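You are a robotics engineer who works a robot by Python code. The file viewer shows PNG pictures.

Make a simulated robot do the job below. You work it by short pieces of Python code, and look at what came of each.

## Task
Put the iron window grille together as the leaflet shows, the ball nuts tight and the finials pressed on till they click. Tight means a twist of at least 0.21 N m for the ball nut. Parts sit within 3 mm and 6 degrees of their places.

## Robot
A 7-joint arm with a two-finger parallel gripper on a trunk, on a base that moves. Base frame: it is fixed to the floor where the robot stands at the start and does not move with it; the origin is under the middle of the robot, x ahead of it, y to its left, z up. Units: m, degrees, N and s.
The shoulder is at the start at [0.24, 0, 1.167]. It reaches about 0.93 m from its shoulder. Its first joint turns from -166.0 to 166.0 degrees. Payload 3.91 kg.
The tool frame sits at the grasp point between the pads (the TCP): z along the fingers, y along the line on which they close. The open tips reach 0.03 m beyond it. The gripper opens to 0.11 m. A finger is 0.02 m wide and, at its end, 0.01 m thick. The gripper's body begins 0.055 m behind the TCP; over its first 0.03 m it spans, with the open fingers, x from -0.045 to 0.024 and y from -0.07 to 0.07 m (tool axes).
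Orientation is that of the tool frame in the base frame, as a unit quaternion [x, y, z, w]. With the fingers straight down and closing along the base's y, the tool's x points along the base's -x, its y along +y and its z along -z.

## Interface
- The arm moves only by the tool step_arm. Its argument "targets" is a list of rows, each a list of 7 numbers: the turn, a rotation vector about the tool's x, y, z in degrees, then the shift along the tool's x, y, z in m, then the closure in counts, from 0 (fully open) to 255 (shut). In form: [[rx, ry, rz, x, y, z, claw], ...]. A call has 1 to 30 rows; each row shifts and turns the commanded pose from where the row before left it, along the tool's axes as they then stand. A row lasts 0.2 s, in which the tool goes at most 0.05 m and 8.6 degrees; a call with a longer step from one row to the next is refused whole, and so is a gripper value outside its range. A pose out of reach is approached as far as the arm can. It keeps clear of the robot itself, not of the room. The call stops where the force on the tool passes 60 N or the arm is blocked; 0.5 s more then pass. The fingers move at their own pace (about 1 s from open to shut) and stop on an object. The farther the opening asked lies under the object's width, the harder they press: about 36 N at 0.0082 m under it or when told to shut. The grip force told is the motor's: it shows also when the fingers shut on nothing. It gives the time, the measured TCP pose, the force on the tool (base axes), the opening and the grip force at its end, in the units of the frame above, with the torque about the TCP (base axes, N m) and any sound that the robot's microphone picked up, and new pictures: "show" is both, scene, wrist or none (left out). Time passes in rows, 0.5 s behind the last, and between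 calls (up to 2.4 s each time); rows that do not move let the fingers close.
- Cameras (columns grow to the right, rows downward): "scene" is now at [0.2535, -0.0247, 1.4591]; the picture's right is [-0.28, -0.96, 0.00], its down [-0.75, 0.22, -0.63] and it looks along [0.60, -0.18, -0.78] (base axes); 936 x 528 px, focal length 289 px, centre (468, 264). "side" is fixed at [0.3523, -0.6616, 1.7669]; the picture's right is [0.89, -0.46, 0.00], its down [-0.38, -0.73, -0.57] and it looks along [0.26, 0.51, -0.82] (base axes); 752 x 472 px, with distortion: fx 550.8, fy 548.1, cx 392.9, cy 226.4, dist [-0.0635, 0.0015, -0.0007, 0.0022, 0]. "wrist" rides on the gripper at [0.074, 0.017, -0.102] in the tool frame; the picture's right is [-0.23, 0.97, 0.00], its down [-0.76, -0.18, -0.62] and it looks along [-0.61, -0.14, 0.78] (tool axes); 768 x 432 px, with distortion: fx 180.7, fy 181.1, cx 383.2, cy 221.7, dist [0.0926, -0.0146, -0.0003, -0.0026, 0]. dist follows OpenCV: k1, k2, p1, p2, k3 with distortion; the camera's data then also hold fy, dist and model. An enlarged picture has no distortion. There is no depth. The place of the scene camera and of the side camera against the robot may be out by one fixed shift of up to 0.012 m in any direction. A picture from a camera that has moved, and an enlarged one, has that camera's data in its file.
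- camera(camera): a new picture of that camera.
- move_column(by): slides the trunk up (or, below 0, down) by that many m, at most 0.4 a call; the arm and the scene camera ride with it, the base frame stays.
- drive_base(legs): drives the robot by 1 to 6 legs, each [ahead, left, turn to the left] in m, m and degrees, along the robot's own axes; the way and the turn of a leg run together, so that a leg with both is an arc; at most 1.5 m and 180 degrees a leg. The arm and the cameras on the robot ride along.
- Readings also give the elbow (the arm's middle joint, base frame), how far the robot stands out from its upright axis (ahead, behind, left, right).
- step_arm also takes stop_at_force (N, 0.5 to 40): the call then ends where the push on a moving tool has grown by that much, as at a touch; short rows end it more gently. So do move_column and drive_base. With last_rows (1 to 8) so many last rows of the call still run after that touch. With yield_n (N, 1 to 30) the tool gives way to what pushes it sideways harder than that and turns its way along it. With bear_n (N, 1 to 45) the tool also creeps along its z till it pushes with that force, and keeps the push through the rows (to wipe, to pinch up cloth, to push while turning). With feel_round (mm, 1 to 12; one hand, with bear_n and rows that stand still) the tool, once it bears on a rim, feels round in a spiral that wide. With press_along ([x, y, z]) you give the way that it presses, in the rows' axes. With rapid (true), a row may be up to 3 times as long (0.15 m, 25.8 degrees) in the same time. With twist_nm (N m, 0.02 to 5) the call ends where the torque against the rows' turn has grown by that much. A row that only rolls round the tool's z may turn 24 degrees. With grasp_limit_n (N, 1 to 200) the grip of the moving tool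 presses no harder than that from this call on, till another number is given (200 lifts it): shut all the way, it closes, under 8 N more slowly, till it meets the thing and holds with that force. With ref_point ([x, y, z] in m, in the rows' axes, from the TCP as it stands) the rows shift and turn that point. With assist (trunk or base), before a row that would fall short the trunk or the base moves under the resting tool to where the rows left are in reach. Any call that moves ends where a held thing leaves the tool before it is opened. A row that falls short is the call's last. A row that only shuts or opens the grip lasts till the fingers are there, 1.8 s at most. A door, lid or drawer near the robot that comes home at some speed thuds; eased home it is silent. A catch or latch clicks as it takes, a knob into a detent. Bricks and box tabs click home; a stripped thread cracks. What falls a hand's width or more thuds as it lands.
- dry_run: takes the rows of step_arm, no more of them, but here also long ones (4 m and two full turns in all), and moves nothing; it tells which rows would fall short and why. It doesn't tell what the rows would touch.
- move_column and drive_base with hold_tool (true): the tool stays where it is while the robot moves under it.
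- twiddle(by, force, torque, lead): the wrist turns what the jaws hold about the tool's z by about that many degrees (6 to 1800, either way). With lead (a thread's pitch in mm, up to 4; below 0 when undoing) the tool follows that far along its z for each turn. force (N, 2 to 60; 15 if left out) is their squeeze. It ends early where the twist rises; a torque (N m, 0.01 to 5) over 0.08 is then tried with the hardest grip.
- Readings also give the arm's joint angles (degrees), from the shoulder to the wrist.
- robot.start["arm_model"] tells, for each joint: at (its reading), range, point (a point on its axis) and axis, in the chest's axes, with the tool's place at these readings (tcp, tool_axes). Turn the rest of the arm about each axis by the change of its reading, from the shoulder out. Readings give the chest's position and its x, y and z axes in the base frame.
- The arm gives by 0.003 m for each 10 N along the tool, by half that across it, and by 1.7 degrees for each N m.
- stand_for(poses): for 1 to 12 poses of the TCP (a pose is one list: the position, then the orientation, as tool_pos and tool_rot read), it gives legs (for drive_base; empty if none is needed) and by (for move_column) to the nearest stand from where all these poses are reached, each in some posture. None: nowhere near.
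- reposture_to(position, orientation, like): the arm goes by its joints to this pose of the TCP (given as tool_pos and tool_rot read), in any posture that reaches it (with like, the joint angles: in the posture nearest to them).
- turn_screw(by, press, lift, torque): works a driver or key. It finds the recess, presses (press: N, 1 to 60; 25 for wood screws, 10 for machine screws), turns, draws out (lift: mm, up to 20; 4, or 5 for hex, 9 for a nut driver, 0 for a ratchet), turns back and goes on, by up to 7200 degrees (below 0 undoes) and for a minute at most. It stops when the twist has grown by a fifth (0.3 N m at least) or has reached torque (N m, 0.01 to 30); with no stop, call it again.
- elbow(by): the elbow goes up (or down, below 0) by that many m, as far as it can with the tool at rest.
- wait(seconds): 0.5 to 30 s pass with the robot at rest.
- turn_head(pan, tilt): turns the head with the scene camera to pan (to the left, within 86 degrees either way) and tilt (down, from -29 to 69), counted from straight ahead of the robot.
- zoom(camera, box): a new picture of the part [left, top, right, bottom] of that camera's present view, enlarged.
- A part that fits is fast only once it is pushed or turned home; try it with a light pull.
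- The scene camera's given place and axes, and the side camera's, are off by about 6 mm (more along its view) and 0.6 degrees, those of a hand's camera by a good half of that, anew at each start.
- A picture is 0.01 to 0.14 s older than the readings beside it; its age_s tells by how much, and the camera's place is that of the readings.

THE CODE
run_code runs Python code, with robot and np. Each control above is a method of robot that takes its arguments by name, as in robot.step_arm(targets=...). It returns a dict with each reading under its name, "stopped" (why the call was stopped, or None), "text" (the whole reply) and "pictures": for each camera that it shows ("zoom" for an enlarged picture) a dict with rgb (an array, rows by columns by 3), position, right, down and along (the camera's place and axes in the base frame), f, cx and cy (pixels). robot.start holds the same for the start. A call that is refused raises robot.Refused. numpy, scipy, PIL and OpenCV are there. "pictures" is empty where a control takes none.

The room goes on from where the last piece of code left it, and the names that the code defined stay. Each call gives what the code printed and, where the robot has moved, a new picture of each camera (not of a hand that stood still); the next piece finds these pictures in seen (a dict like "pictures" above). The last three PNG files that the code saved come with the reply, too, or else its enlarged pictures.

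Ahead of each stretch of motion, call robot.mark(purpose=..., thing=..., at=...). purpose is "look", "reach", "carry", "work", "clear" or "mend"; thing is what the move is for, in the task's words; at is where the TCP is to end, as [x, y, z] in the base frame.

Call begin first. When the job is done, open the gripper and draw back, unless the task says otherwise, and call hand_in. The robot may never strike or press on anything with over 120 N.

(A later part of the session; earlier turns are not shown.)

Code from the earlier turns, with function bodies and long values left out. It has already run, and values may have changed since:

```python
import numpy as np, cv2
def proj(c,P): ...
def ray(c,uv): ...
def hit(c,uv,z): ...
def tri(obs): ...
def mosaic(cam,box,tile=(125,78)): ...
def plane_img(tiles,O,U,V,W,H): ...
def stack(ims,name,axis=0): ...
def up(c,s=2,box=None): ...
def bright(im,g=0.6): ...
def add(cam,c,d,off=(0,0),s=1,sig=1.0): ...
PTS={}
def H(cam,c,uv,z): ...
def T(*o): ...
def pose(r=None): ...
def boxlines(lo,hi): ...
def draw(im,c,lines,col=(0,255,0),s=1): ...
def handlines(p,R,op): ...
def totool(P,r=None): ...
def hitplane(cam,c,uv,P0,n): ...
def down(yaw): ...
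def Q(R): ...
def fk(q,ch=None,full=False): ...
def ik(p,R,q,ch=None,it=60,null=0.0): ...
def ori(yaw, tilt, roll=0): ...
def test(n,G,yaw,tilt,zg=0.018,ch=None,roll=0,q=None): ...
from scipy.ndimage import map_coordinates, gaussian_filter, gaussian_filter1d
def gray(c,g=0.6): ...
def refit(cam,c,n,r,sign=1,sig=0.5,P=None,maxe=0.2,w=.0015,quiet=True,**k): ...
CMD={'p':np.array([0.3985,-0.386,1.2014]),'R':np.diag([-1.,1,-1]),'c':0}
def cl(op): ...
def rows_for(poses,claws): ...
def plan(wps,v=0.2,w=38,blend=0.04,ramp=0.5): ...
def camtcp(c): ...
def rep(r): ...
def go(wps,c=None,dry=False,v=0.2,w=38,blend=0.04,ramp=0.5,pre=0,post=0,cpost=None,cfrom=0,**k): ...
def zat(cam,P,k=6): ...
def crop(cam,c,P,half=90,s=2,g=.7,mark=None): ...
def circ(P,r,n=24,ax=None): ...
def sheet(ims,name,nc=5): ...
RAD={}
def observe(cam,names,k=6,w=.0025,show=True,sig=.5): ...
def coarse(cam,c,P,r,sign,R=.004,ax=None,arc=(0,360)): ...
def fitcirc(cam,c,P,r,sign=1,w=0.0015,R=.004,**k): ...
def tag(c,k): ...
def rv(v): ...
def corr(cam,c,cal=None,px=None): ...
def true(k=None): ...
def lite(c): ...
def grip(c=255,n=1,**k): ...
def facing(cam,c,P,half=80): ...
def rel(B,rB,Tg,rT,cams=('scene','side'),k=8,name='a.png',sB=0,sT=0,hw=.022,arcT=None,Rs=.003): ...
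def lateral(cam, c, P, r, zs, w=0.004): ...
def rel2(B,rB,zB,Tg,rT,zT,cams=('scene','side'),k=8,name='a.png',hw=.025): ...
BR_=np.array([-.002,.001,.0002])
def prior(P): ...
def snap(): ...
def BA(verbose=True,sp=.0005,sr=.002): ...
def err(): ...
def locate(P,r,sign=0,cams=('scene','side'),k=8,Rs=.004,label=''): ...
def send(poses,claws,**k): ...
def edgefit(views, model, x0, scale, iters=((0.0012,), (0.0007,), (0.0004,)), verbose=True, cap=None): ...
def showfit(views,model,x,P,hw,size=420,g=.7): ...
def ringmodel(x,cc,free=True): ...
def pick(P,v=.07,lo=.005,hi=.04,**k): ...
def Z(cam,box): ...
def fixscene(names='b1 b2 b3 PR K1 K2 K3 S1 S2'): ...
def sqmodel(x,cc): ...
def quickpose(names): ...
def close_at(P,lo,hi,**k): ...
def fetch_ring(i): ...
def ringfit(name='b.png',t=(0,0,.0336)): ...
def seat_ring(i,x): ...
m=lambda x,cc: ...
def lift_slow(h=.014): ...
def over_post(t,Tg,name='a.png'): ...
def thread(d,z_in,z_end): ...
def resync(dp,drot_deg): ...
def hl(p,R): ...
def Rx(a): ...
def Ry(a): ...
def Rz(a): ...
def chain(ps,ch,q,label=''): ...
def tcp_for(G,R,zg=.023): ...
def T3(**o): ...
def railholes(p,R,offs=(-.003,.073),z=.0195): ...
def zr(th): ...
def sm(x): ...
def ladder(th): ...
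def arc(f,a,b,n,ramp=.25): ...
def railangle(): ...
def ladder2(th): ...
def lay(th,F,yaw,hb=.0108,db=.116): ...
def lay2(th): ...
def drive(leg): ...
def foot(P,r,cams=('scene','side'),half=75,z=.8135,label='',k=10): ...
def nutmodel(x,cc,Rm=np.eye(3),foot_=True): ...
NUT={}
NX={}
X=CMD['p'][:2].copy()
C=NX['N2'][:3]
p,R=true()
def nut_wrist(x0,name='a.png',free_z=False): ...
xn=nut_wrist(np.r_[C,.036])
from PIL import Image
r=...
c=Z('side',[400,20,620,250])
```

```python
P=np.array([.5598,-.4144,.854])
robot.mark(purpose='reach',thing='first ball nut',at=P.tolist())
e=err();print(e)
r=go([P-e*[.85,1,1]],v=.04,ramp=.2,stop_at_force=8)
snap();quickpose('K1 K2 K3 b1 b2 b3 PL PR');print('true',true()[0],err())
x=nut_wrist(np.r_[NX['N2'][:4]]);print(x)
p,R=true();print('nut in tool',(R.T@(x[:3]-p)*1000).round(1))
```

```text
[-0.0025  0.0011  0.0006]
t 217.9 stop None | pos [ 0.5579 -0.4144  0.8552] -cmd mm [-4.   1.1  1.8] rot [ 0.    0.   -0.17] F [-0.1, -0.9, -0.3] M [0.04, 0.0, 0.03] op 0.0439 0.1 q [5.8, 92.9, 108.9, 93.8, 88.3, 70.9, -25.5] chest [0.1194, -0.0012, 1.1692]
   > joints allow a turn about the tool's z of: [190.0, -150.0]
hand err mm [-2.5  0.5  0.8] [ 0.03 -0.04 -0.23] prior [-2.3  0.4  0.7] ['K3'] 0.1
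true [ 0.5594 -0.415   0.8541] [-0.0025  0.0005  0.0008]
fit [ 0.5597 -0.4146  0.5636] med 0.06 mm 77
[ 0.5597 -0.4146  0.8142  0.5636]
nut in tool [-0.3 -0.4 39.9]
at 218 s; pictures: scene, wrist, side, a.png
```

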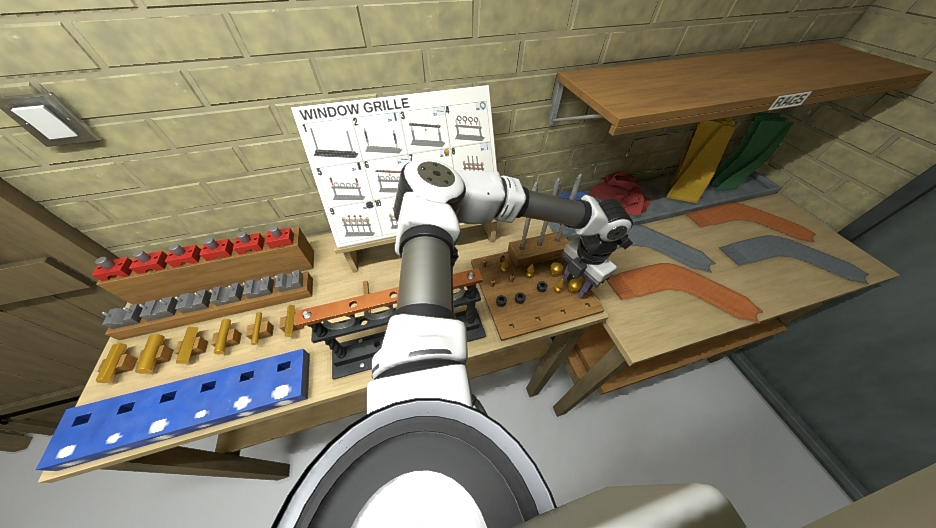

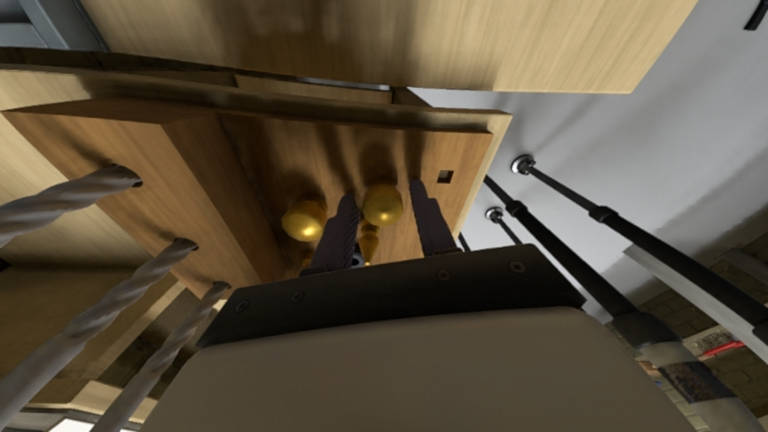

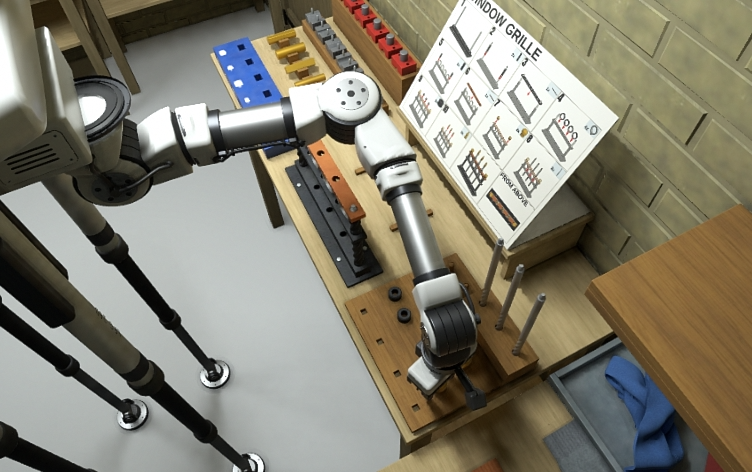

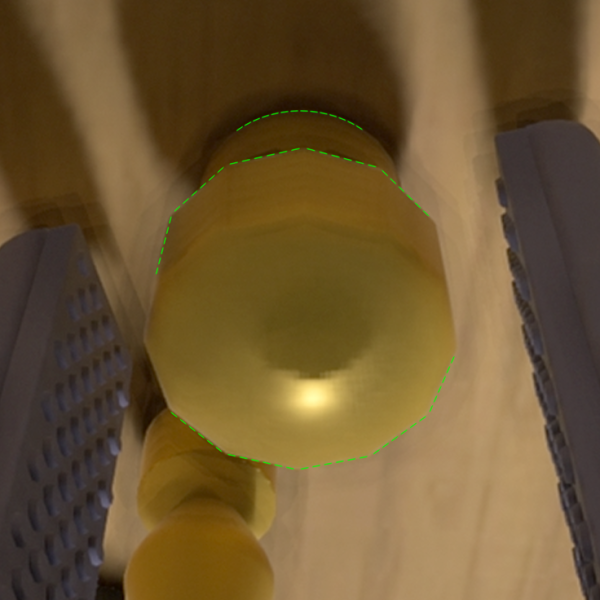

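```python
r=grip(255);assert .026<r['opening']<.033
robot.mark(purpose='carry',thing='first ball nut',at=[.5435,.1631,1.052])
r=go([CMD['p']+[0,0,.04]],v=.03,ramp=.2,stop_at_force=10)
snap();quickpose('K1 K2 K3');p,R=true()
x=nut_wrist(np.r_[p[:2],p[2]-.040,.5636]);print('nut in tool',(R.T@(x[:3]-p)*1000).round(1),x)
```

```text
t 219.5 stop None | pos [ 0.5579 -0.4145  0.8552] -cmd mm [-4.   1.   1.8] rot [ 0.    0.   -0.17] F [-0.6, 0.6, -0.4] M [-0.01, 0.03, 0.01] op 0.0307 35.9 q [5.8, 92.9, 108.9, 93.8, 88.3, 70.9, -25.5] chest [0.1194, -0.0012, 1.1692]
   > mean force: [0.25, -0.22, -0.08]
   > joints allow a turn about the tool's z of: [190.0, -150.0]
t 221.8 stop None | pos [ 0.5574 -0.4133  0.8937] -cmd mm [-4.5  2.2  0.3] rot [ 0.    0.   -0.17] F [0.2, -0.5, -2.2] M [0.02, -0.02, 0.01] op 0.0307 36.0 q [4.8, 96.1, 105.9, 95.4, 85.2, 73.6, -25.3] chest [0.1195, -0.0013, 1.1692]
   > joints allow a turn about the tool's z of: [190.0, -150.0]
hand err mm [-2.4  0.8 -0. ] [-0.02 -0.04 -0.26] prior [-2.4  0.8 -0. ] [] 
fit [ 0.5596 -0.4141  0.5681] med 0.06 mm 73
nut in tool [-0.6 -0.2 40. ] [ 0.5596 -0.4141  0.8533  0.5681]
at 222 s; pictures: scene, wrist, side, a.png
```

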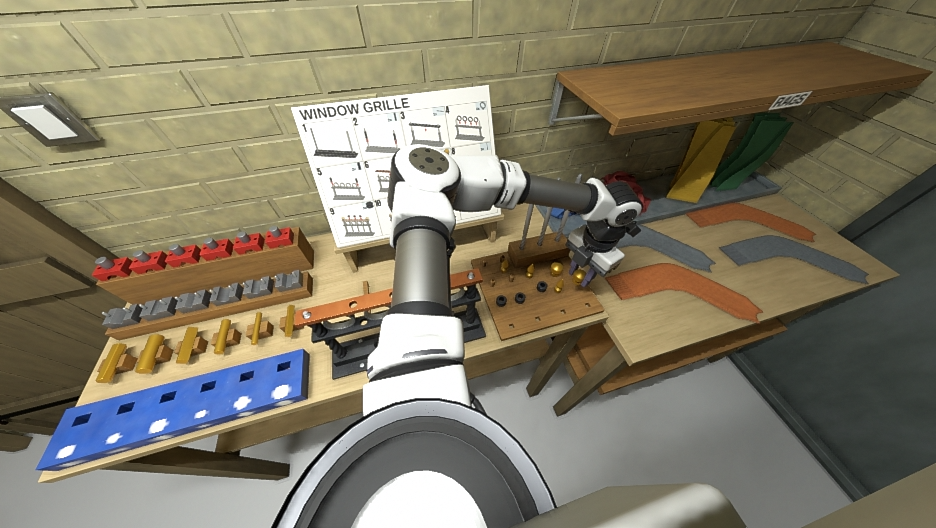

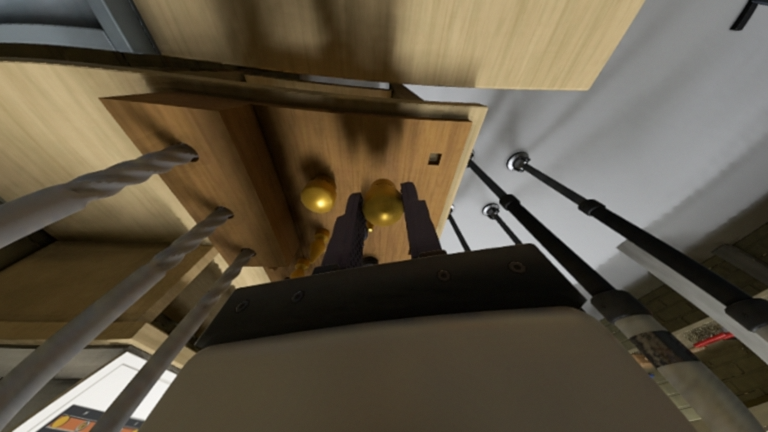

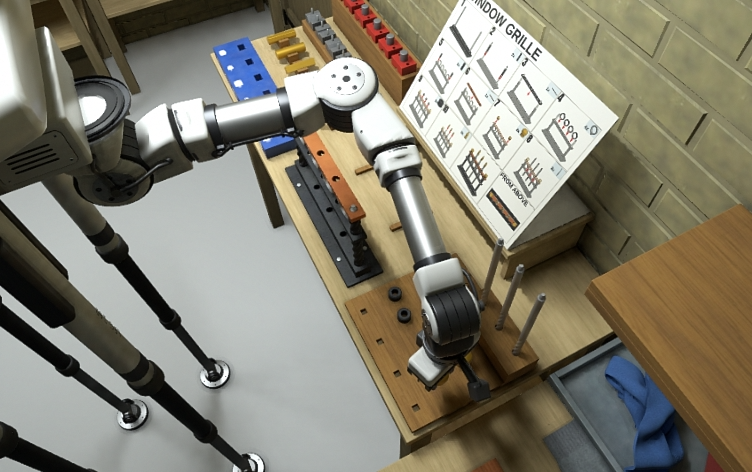

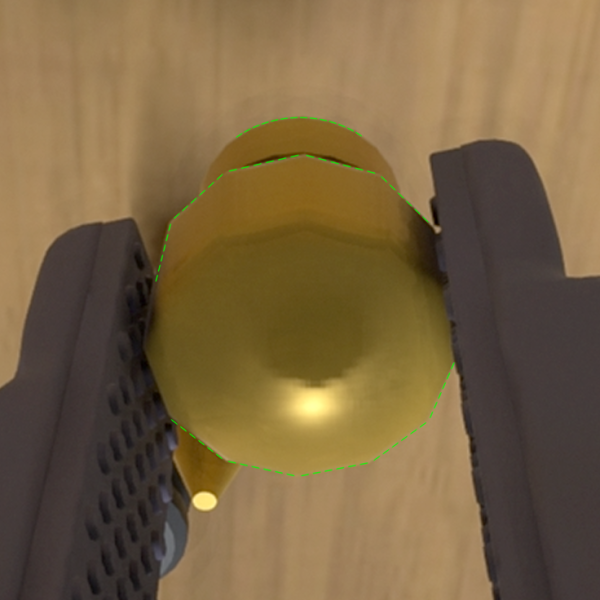

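```python
Yw=270
W=[((.555,-.385,1.0),ori(125,0)),((.545,-.24,1.09),ori(165,0)),((.5435,.1631,1.09),ori(Yw,0)),((.5435,.1631,1.0625),ori(Yw,0))]
go(W,v=[.12,.16,.18,.06],w=42,blend=[.06,.06,.025],ramp=.7,dry=True)
```

```text
28 every row is in reach
at 222 s; pictures: scene, wrist, side
```

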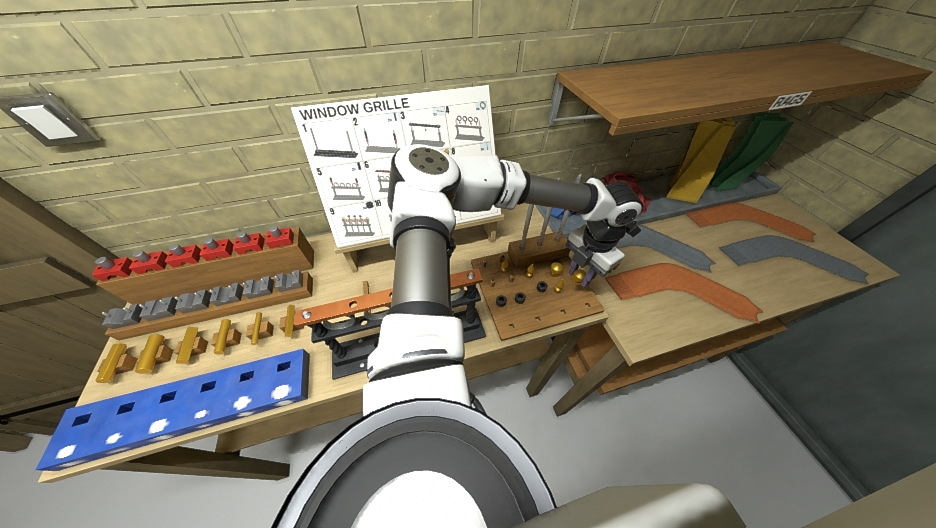

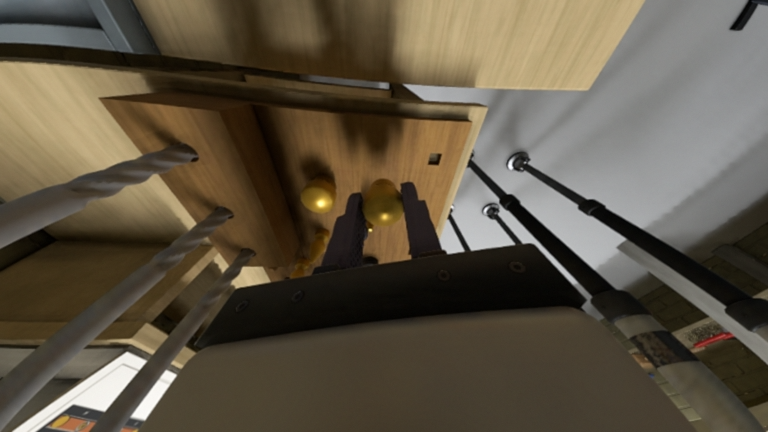

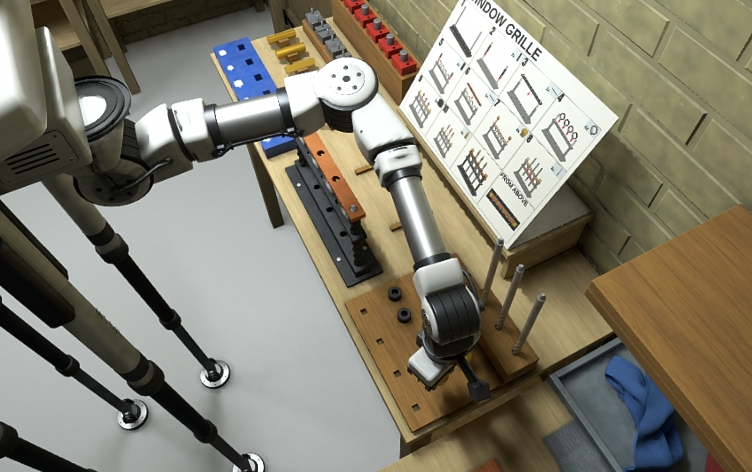

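```python
W=[((.555,-.385,1.0),ori(125,0)),((.545,-.24,1.09),ori(165,0)),((.545,.163,1.09),ori(Yw,0)),((.545,.163,1.0625),ori(Yw,0))]
r=go(W,v=[.12,.16,.18,.06],w=42,blend=[.06,.06,.025],ramp=.7)
snap();quickpose('b1 b2 b3 PL PR');p,R=true();print(p,err())
B=p+R@np.array([-.0006,-.0002,.040]);print('nut bottom',B)
ims=[]
for cam in ['scene','side','wrist']:
    c=zat(cam,PTS['PL']+[0,0,.012],8 if cam!='wrist' else 4.5)
    if c is None: continue
    half=int(c['f']*.035/((PTS['PL']-c['position'])@c['along']))
    ims.append(cv2.resize(crop(cam,c,PTS['PL']+[0,0,.012],half,3,mark=circ(B,.012)+circ(PTS['PL'],.003)),(480,480),interpolation=cv2.INTER_AREA))
sheet(ims,'a.png',3)
```

```text
t 227.7 stop None | pos [0.5439 0.1652 1.0636] -cmd mm [-1.1  2.2  1.1] rot [ 0.24 -0.24 -0.32] F [-0.1, -0.3, -2.1] M [-0.01, -0.02, -0.01] op 0.0307 35.7 q [-93.9, 103.7, 79.2, 128.6, 72.9, 89.5, -125.7] chest [0.12, -0.0018, 1.1693]
   > joints allow a turn about the tool's z of: [300.0, -40.0]
hand err mm [0.8 0.7 1.1] [ 0.2  -0.26 -0.31] prior [0.8 0.7 1.1] [] 
[0.5458 0.1637 1.0636] [0.0008 0.0007 0.0011]
nut bottom [0.5458 0.1633 1.0236]
at 228 s; pictures: scene, wrist, side, a.png
```

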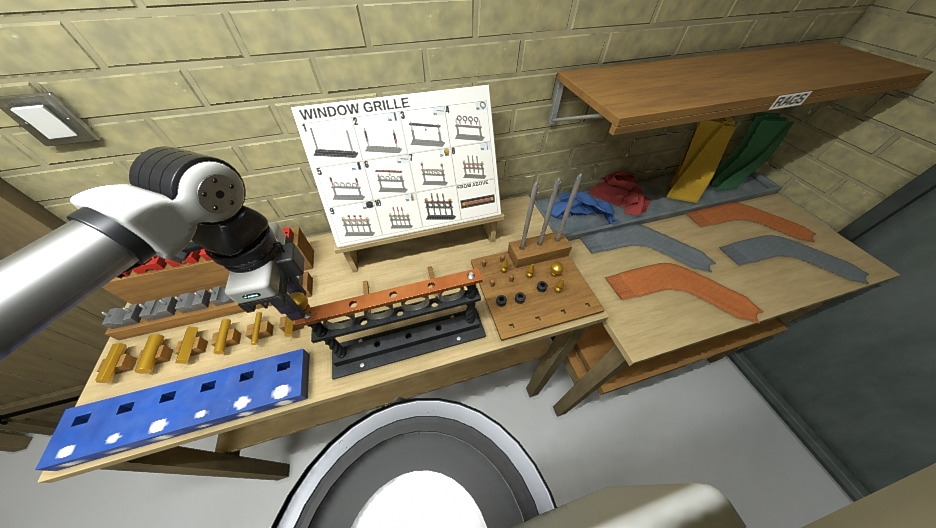

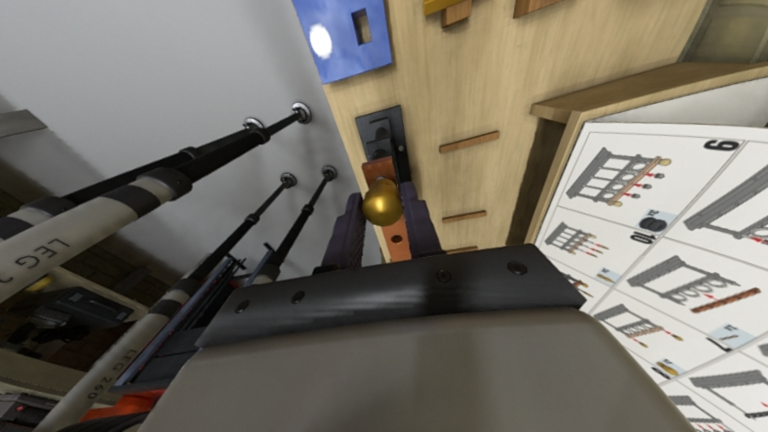

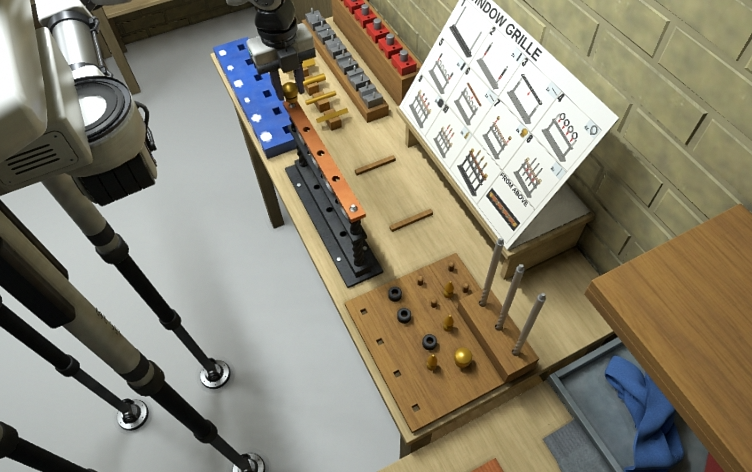

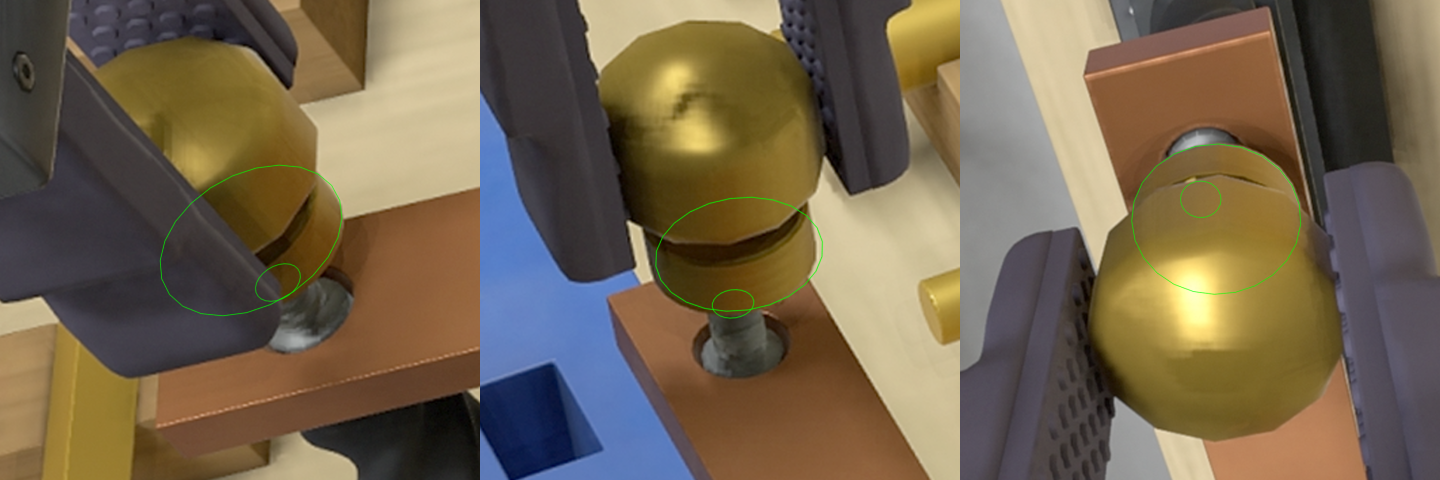

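```python
ims=[]
for n,y in [('t2',.0873),('t4',.0173),('t6',-.0527)]:
    X,i=locate(np.array([.5436,y,1.0073]),.0069,0,label=n,Rs=.002);ims+=i;PTS[n]=X;RAD[n]=(.0069,0)
quickpose('t2 t4 t6');p,R=true();B=p+R@np.array([-.0006,-.0002,.040]);print('nut bottom',B)
NUT['ph0']=.5681+np.radians(163)
views=[(cam,zat(cam,B+[0,0,.015],8 if cam!='wrist' else 4.5)) for cam in ['scene','side','wrist']]
def nm(x,cc):
    NUT.pop('a0',None);return nutmodel(np.r_[x,.0157,.0163,.0297],cc)
x=edgefit(views,nm,np.r_[B,NUT['ph0']],[.001,.001,.001,.05],iters=((.002,),(.001,),(.0005,)))
x2=edgefit(views[:2],nm,x,[.001,.001,.001,.05],iters=((.001,),(.0005,)))
sheet(showfit(views,nm,x,B+[0,0,.012],.03,480),'a.png',3);sheet(ims,'b.png',6)
cs=views[1][1];print('stud side',lateral('side',cs,PTS['PL'],.004,[1.008,1.009,1.010,1.011],.002))
```

```text
t2 scene [0.5435 0.0871 1.0073] d 14.0 0.03
t2 side [0.5437 0.0873 1.0073] d 14.1 0.04
t2 => [0.5436 0.0872 1.0073] [0.0001, 0.0001]
t4 scene [0.5436 0.0172 1.0073] d 14.0 0.05
t4 side [0.5438 0.0173 1.0073] d 14.1 0.05
t4 => [0.5437 0.0172 1.0074] [0.0001, 0.0001]
t6 scene [ 0.5437 -0.0528  1.0073] d 14.1 0.06
t6 side [ 0.5439 -0.0527  1.0073] d 14.2 0.03
t6 => [ 0.5438 -0.0528  1.0074] [0.0001, 0.0001]
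hand err mm [-0.   0.6  1.3] [ 0.19 -0.25 -0.32] prior [0.8 0.7 1.1] ['t2'] 0.2
nut bottom [0.5449 0.1631 1.0238]
fit [0.5448 0.163  1.0236 3.4081] med 0.12 mm 185
fit [0.5448 0.1632 1.0234 3.4189] med 0.15 mm 118
stud side (np.float64(-0.00020000000000000313), array([-0.9726,  0.2327,  0.    ]), np.float64(0.00395))
at 228 s; pictures: a.png, b.png
```

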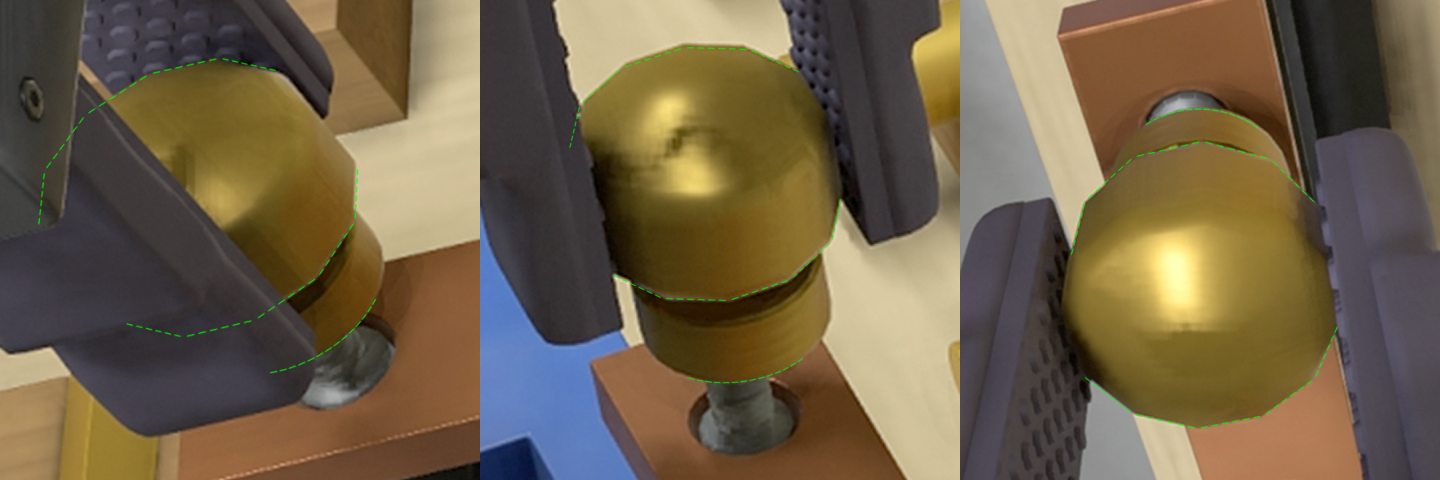

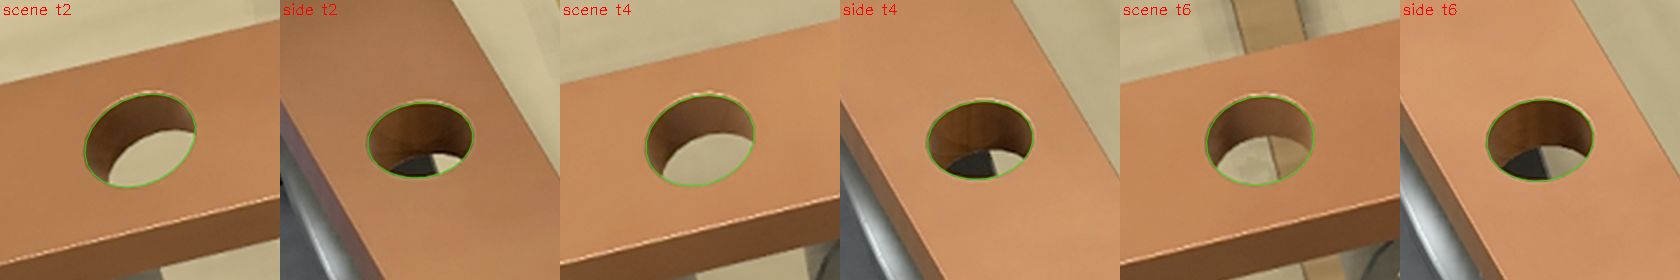

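```python
X=CMD['p'][:2]+[-.0012,0];z0=CMD['p'][2];print(CMD['p'])
r=go([(*X,z0-.004),(*X,z0-.0135)],v=.012,ramp=.2,blend=.001,stop_at_force=3)
def nutfit(B,ph,name='a.png',cams=('scene','side','wrist')):
    NUT['ph0']=ph
    views=[(cam,zat(cam,B+[0,0,.015],8 if cam!='wrist' else 4.5)) for cam in cams]
    x=edgefit(views,nm,np.r_[B,ph],[.001,.001,.001,.05],iters=((.0015,),(.001,),(.0005,)))
    sheet(showfit(views,nm,x,B+[0,0,.012],.03,480),name,len(cams));return x
snap();quickpose('t2 t4 t6');p,R=true();B=p+R@np.array([-.0006,-.0002,.040]);print('nut bottom',B,CMD['p'])
x=nutfit(B,3.41)
```

```text
[0.545  0.163  1.0625]
t 229.7 stop stopped in row 7: the force on the tool changed by as much as was asked; the commanded pose now lies on the row's line, as far along as the tool got | pos [0.5421 0.1647 1.0533] -cmd mm [-1.7  1.7  0.2] rot [ 0.16 -0.16 -0.32] F [-0.6, -0.8, -3.2] M [-0.03, 0.04, 0.03] op 0.0307 36.0 q [-94.0, 103.2, 80.6, 129.2, 74.1, 88.7, -125.9] chest [0.12, -0.0018, 1.1693]
   > joints allow a turn about the tool's z of: [300.0, -40.0]
   > stopped in row 7: the force on the tool changed by as much as was asked; the commanded pose now lies on the row's line, as far along as the tool got
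hand err mm [-0.4  0.5 -0.2] [ 0.08 -0.15 -0.26] prior [0.  0.1 0.1] ['t2'] 0.2
nut bottom [0.5434 0.1629 1.0129] [0.5438 0.163  1.0531]
fit [0.5434 0.1632 1.013  3.4073] med 0.09 mm 191
at 230 s; pictures: scene, wrist, side, a.png
```

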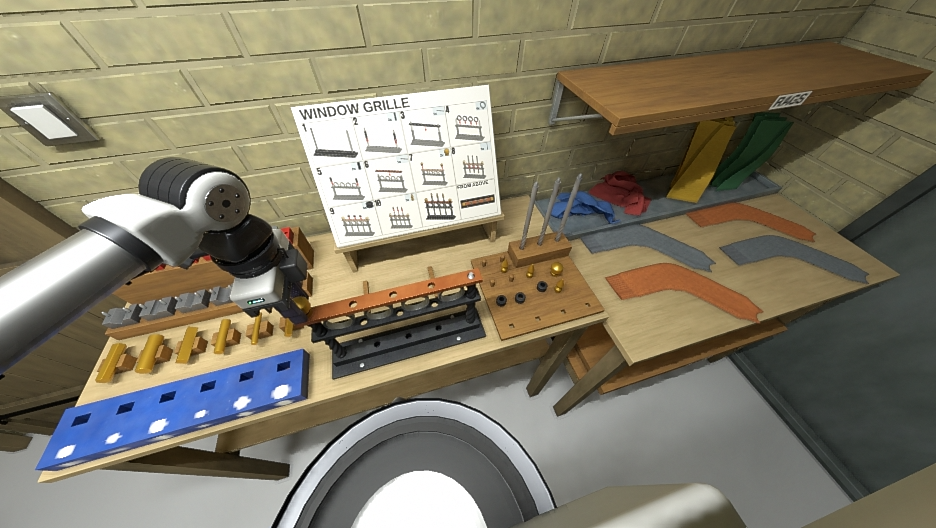

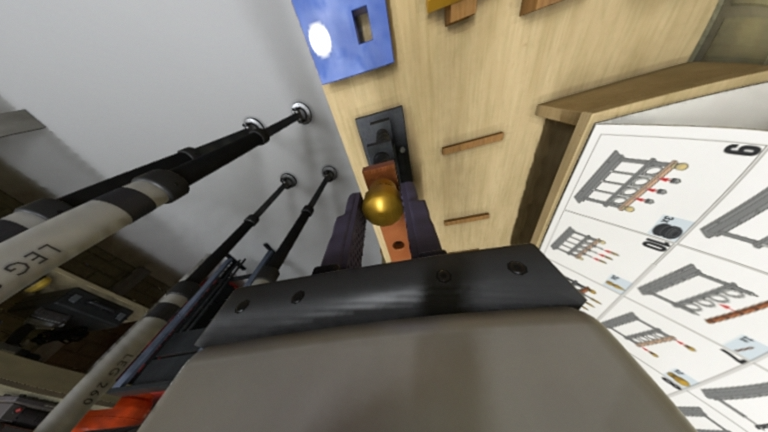

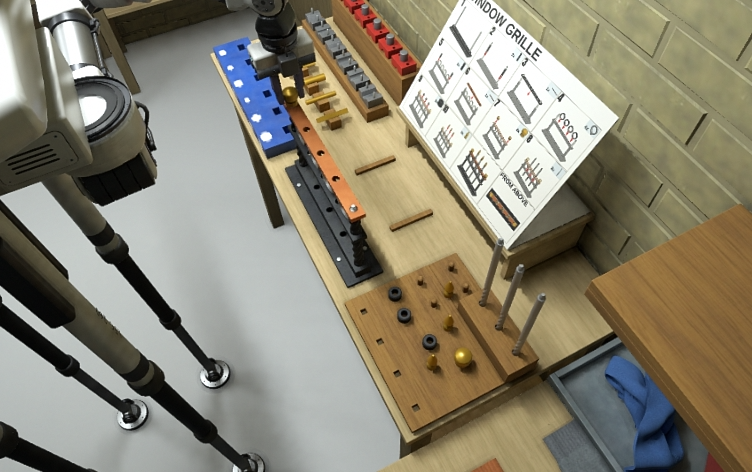

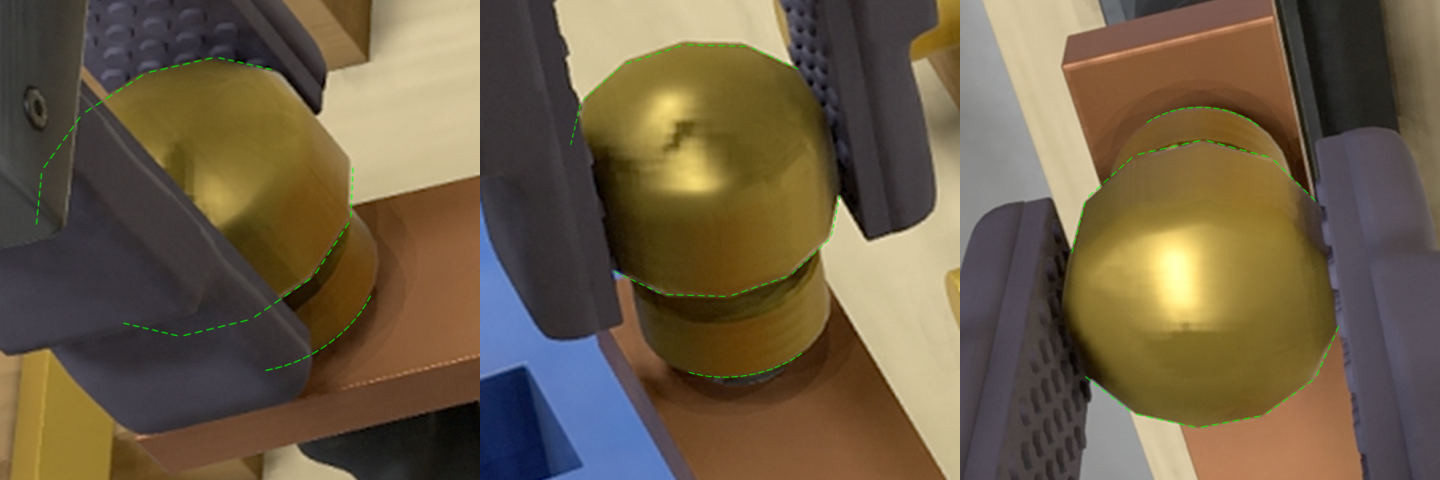

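```python
robot.mark(purpose='work',thing='first ball nut',at=[.5435,.1631,1.0473])
def sync(r,c=None):
    p,R=pose(r);CMD['p']=p-BR_;CMD['R']=R
    if c is not None: CMD['c']=c
    rep(r)
angs=[10,18,24,24,24,24,24,24,24,24,24,24,14,6]
print(sum(angs))
R_before=CMD['R'].copy();p_before=CMD['p'].copy()
r=robot.step_arm(targets=[[0,0,a,0,0,0,255] for a in angs],bear_n=4,twist_nm=.15)
sync(r)
snap();quickpose('t2 t4 t6');p,R=true();B=p+R@np.array([-.0006,-.0002,.040]);print('nut bottom',B,CMD['p'])
x=nutfit(B,3.41-np.radians(288))
```

```text
288
t 233.4 stop None | pos [0.5412 0.1642 1.0532] -cmd mm [-2.   1.   0.2] rot [0. 0. 0.] F [-0.4, -3.4, 3.0] M [-0.01, 0.0, 0.03] op 0.0307 36.1 q [-89.2, 83.8, 71.5, 129.1, 83.0, 108.3, 158.4] chest [0.1197, -0.0022, 1.1694]
   > joints allow a turn about the tool's z of: [10.0, -330.0]
hand err mm [ 0.   0.1 -1.1] [-0.02  0.01 -0.02] prior [ 0.3 -0.1 -0.7] ['t2', 't4', 't6'] 0.5
nut bottom [0.5437 0.1629 1.0119] [0.5432 0.1632 1.053 ]
fit [ 0.5434  0.1631  1.0123 -1.6268] med 0.11 mm 160
at 233 s; pictures: scene, wrist, side, a.png
```

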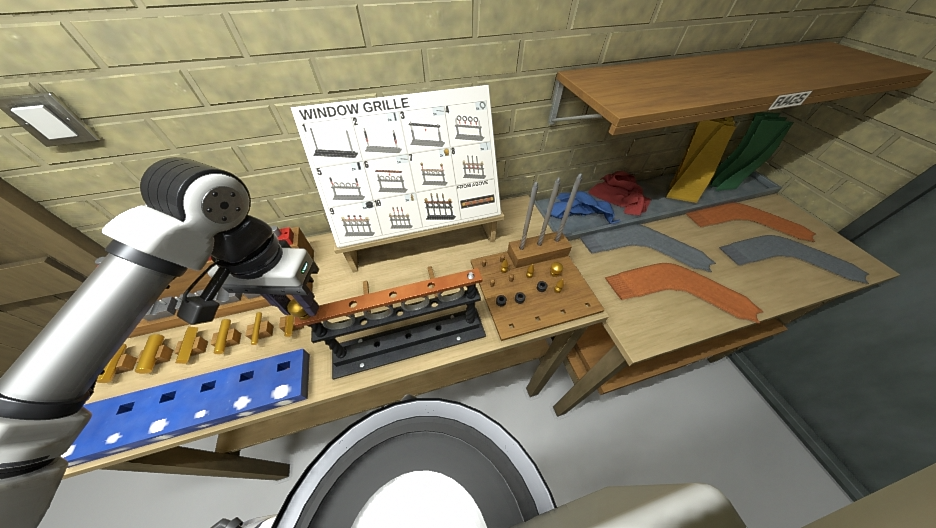

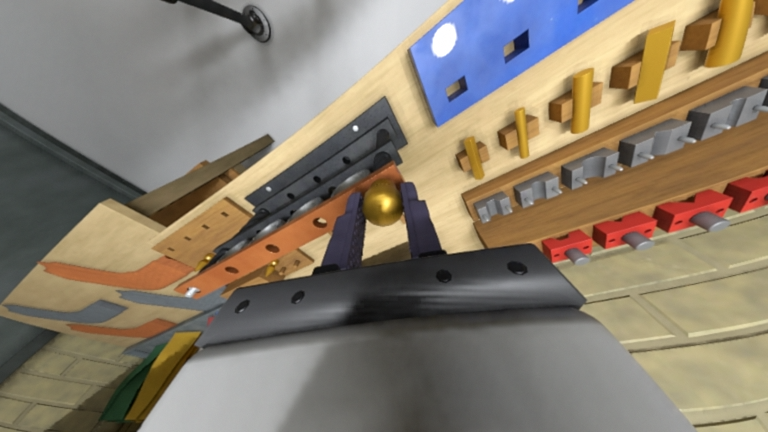

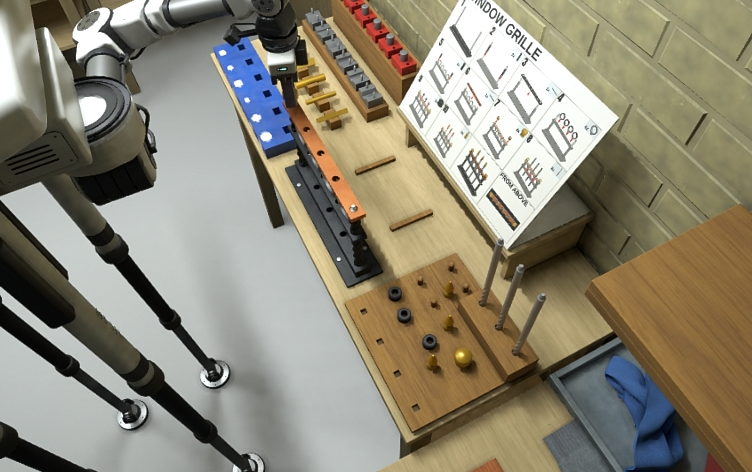

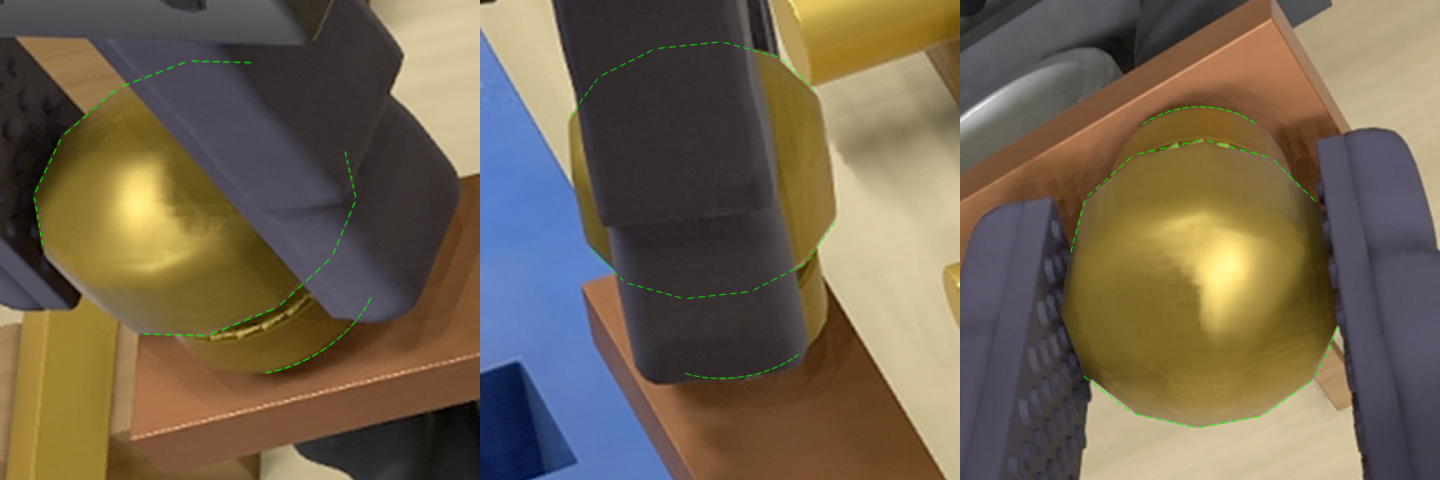

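```python
r=robot.twiddle(by=1800,lead=1.25,torque=.32,force=15)
print(r['text']);sync(r,cl(r['opening']))
snap();quickpose('t2 t4 t6');p,R=true();B=p+R@np.array([-.0006,-.0002,.040]);print('nut bottom',B,CMD['p'])
yaw=np.degrees(np.arctan2(-R[1,0],-R[0,0]));print('yaw',yaw)
x=nutfit(np.array([.5435,.1631,B[2]]),np.radians(yaw-107)+.5681)
```

```text
t: 293.1
tool_pos: [0.542, 0.1651, 1.053]
tool_rot: [0.075, 0.997, -0.006, 0.003]
ft_force: [-0.7, 0.9, -0.2]
mean force: [-0.18, -0.17, -0.1]
moment: [-0.02, 0.01, 0.01]
opening: 0.048
finger_force: 0.1
joint angles: [-91.3, 89.6, 74.6, 129.0, 80.0, 101.5, 149.7]
elbow: [0.2471, 0.3615, 1.1791]
trunk travel left (down, up): [-0.683, -0.001]
robot x, y, heading: [-0.0228, -0.0015, -0.0]
stands out: [0.613, 0.34, 0.427, 0.34]
chest position: [0.1201, -0.0015, 1.1709]
chest axes: [[1.0, 0.0, 0.0], [0.0, 1.0, 0.0], [0.0, 0.0, 1.0]]
head pan, tilt: [-16.5, 51.2]
fingers rolled: 890.0
strokes: 6
t 293.1 stop None | pos [0.542  0.1651 1.053 ] -cmd mm [-2.   1.   0.2] rot [0. 0. 0.] F [-0.7, 0.9, -0.2] M [-0.02, 0.01, 0.01] op 0.048 0.1 q [-91.3, 89.6, 74.6, 129.0, 80.0, 101.5, 149.7] chest [0.1201, -0.0015, 1.1709]
   > mean force: [-0.18, -0.17, -0.1]
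   > fingers rolled: 890.0
   > strokes: 6
hand err mm [-0.4 -0.4  0.2] [-0.01  0.05  0.12] prior [0.1 0.  0.6] ['t2', 't4', 't6'] 0.5
nut bottom [0.5443 0.1629 1.013 ] [0.544  0.1641 1.0528]
yaw -8.477449868406739
fit [ 0.542   0.1638  1.0115 -1.6475] med 0.27 mm 205
at 293 s; pictures: scene, wrist, side, a.png
```

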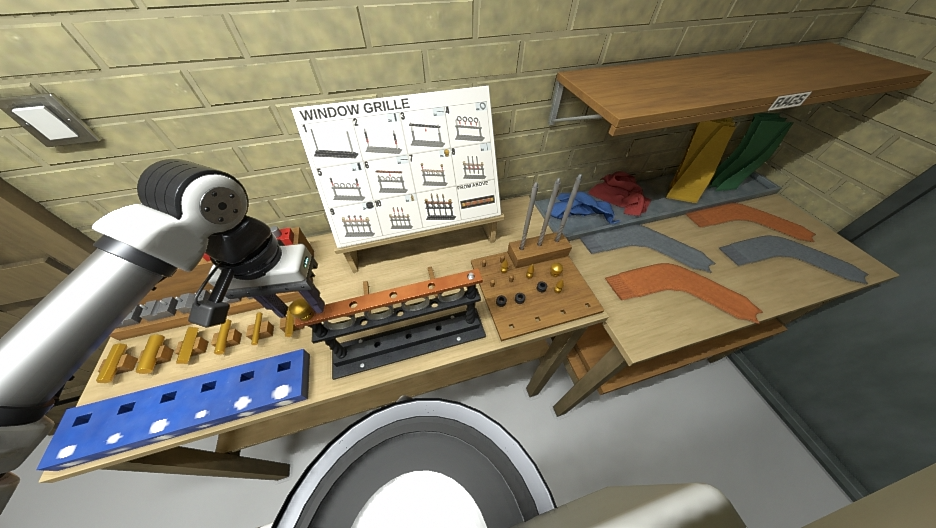

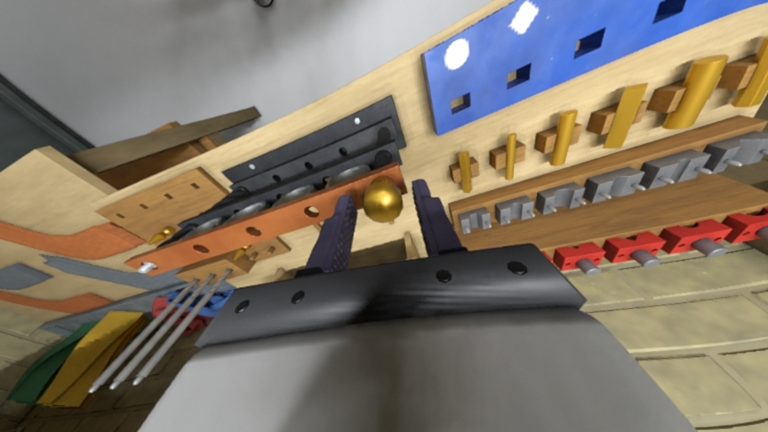

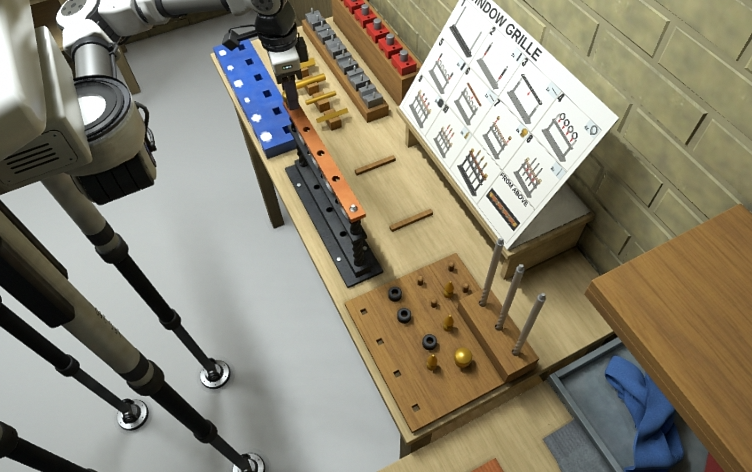

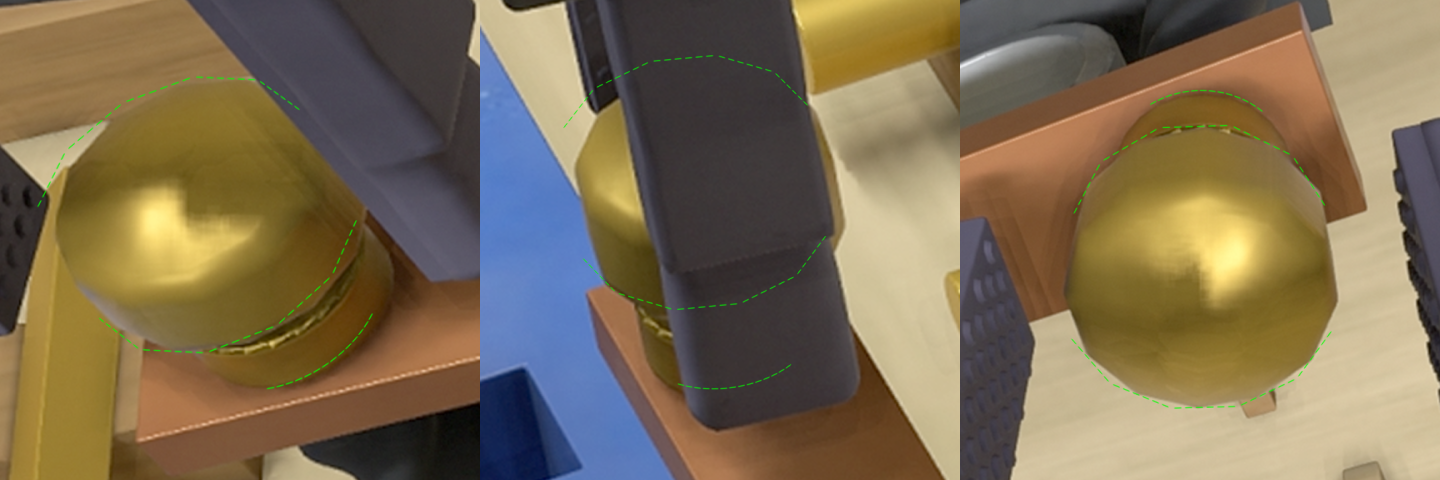

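```python
def nutfit2(xy,zs,cams=('scene','side','wrist'),name='a.png'):
    B=np.r_[xy,np.mean(zs)];views=[(cam,zat(cam,B+[0,0,.015],8 if cam!='wrist' else 4.5)) for cam in cams]
    for cam,c in views: c['_b']=gaussian_filter(bright(c['rgb'],.6).astype(float),(.7,.7,0));c['_g']=np.sqrt(sum(gaussian_filter(c['_b'][...,k],1.5,order=o)**2 for k in range(3) for o in((0,1),(1,0))))**.5
    best=[]
    for z in np.arange(zs[0],zs[1],.0002):
        for ph in np.radians(np.arange(0,30,2.)):
            NUT['ph0']=ph;s=0
            for cam,c in views:
                cc=corr(cam,c);uv=proj(cc,nm(np.r_[xy,z,ph],cc)[0])-.5;s+=map_coordinates(c['_g'],[uv[:,1],uv[:,0]],order=1,mode='nearest').mean()
            best.append((s,z,ph))
    s,z,ph=max(best);print('coarse',z,np.degrees(ph));NUT['ph0']=ph
    x=edgefit(views,nm,np.r_[xy,z,ph],[.001,.001,.001,.05],iters=((.0007,),(.0004,)))
    sheet(showfit(views,nm,x,B+[0,0,.012],.03,480),name,len(cams));return x
x=nutfit2([.5435,.1631],(1.006,1.014))
print({k:v for k,v in r.items() if k not in('pictures','text')})
```

```text
coarse 1.0087999999999997 6.000000000000001
fit [0.5436 0.1633 1.0087 0.1108] med 0.13 mm 170
{'stopped': None, 't': 293.1, 'tool_pos': [0.542, 0.1651, 1.053], 'tool_rot': [0.075, 0.997, -0.006, 0.003], 'ft_force': [-0.7, 0.9, -0.2], 'mean force': [-0.18, -0.17, -0.1], 'moment': [-0.02, 0.01, 0.01], 'opening': 0.048, 'finger_force': 0.1, 'joint angles': [-91.3, 89.6, 74.6, 129.0, 80.0, 101.5, 149.7], 'elbow': [0.2471, 0.3615, 1.1791], 'trunk travel left (down, up)': [-0.683, -0.001], 'robot x, y, heading': [-0.0228, -0.0015, -0.0], 'stands out': [0.613, 0.34, 0.427, 0.34], 'chest position': [0.1201, -0.0015, 1.1709], 'chest axes': [[1.0, 0.0, 0.0], [0.0, 1.0, 0.0], [0.0, 0.0, 1.0]], 'head pan, tilt': [-16.5, 51.2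], 'fingers rolled': 890.0, 'strokes': 6}
at 293 s; pictures: a.png
```

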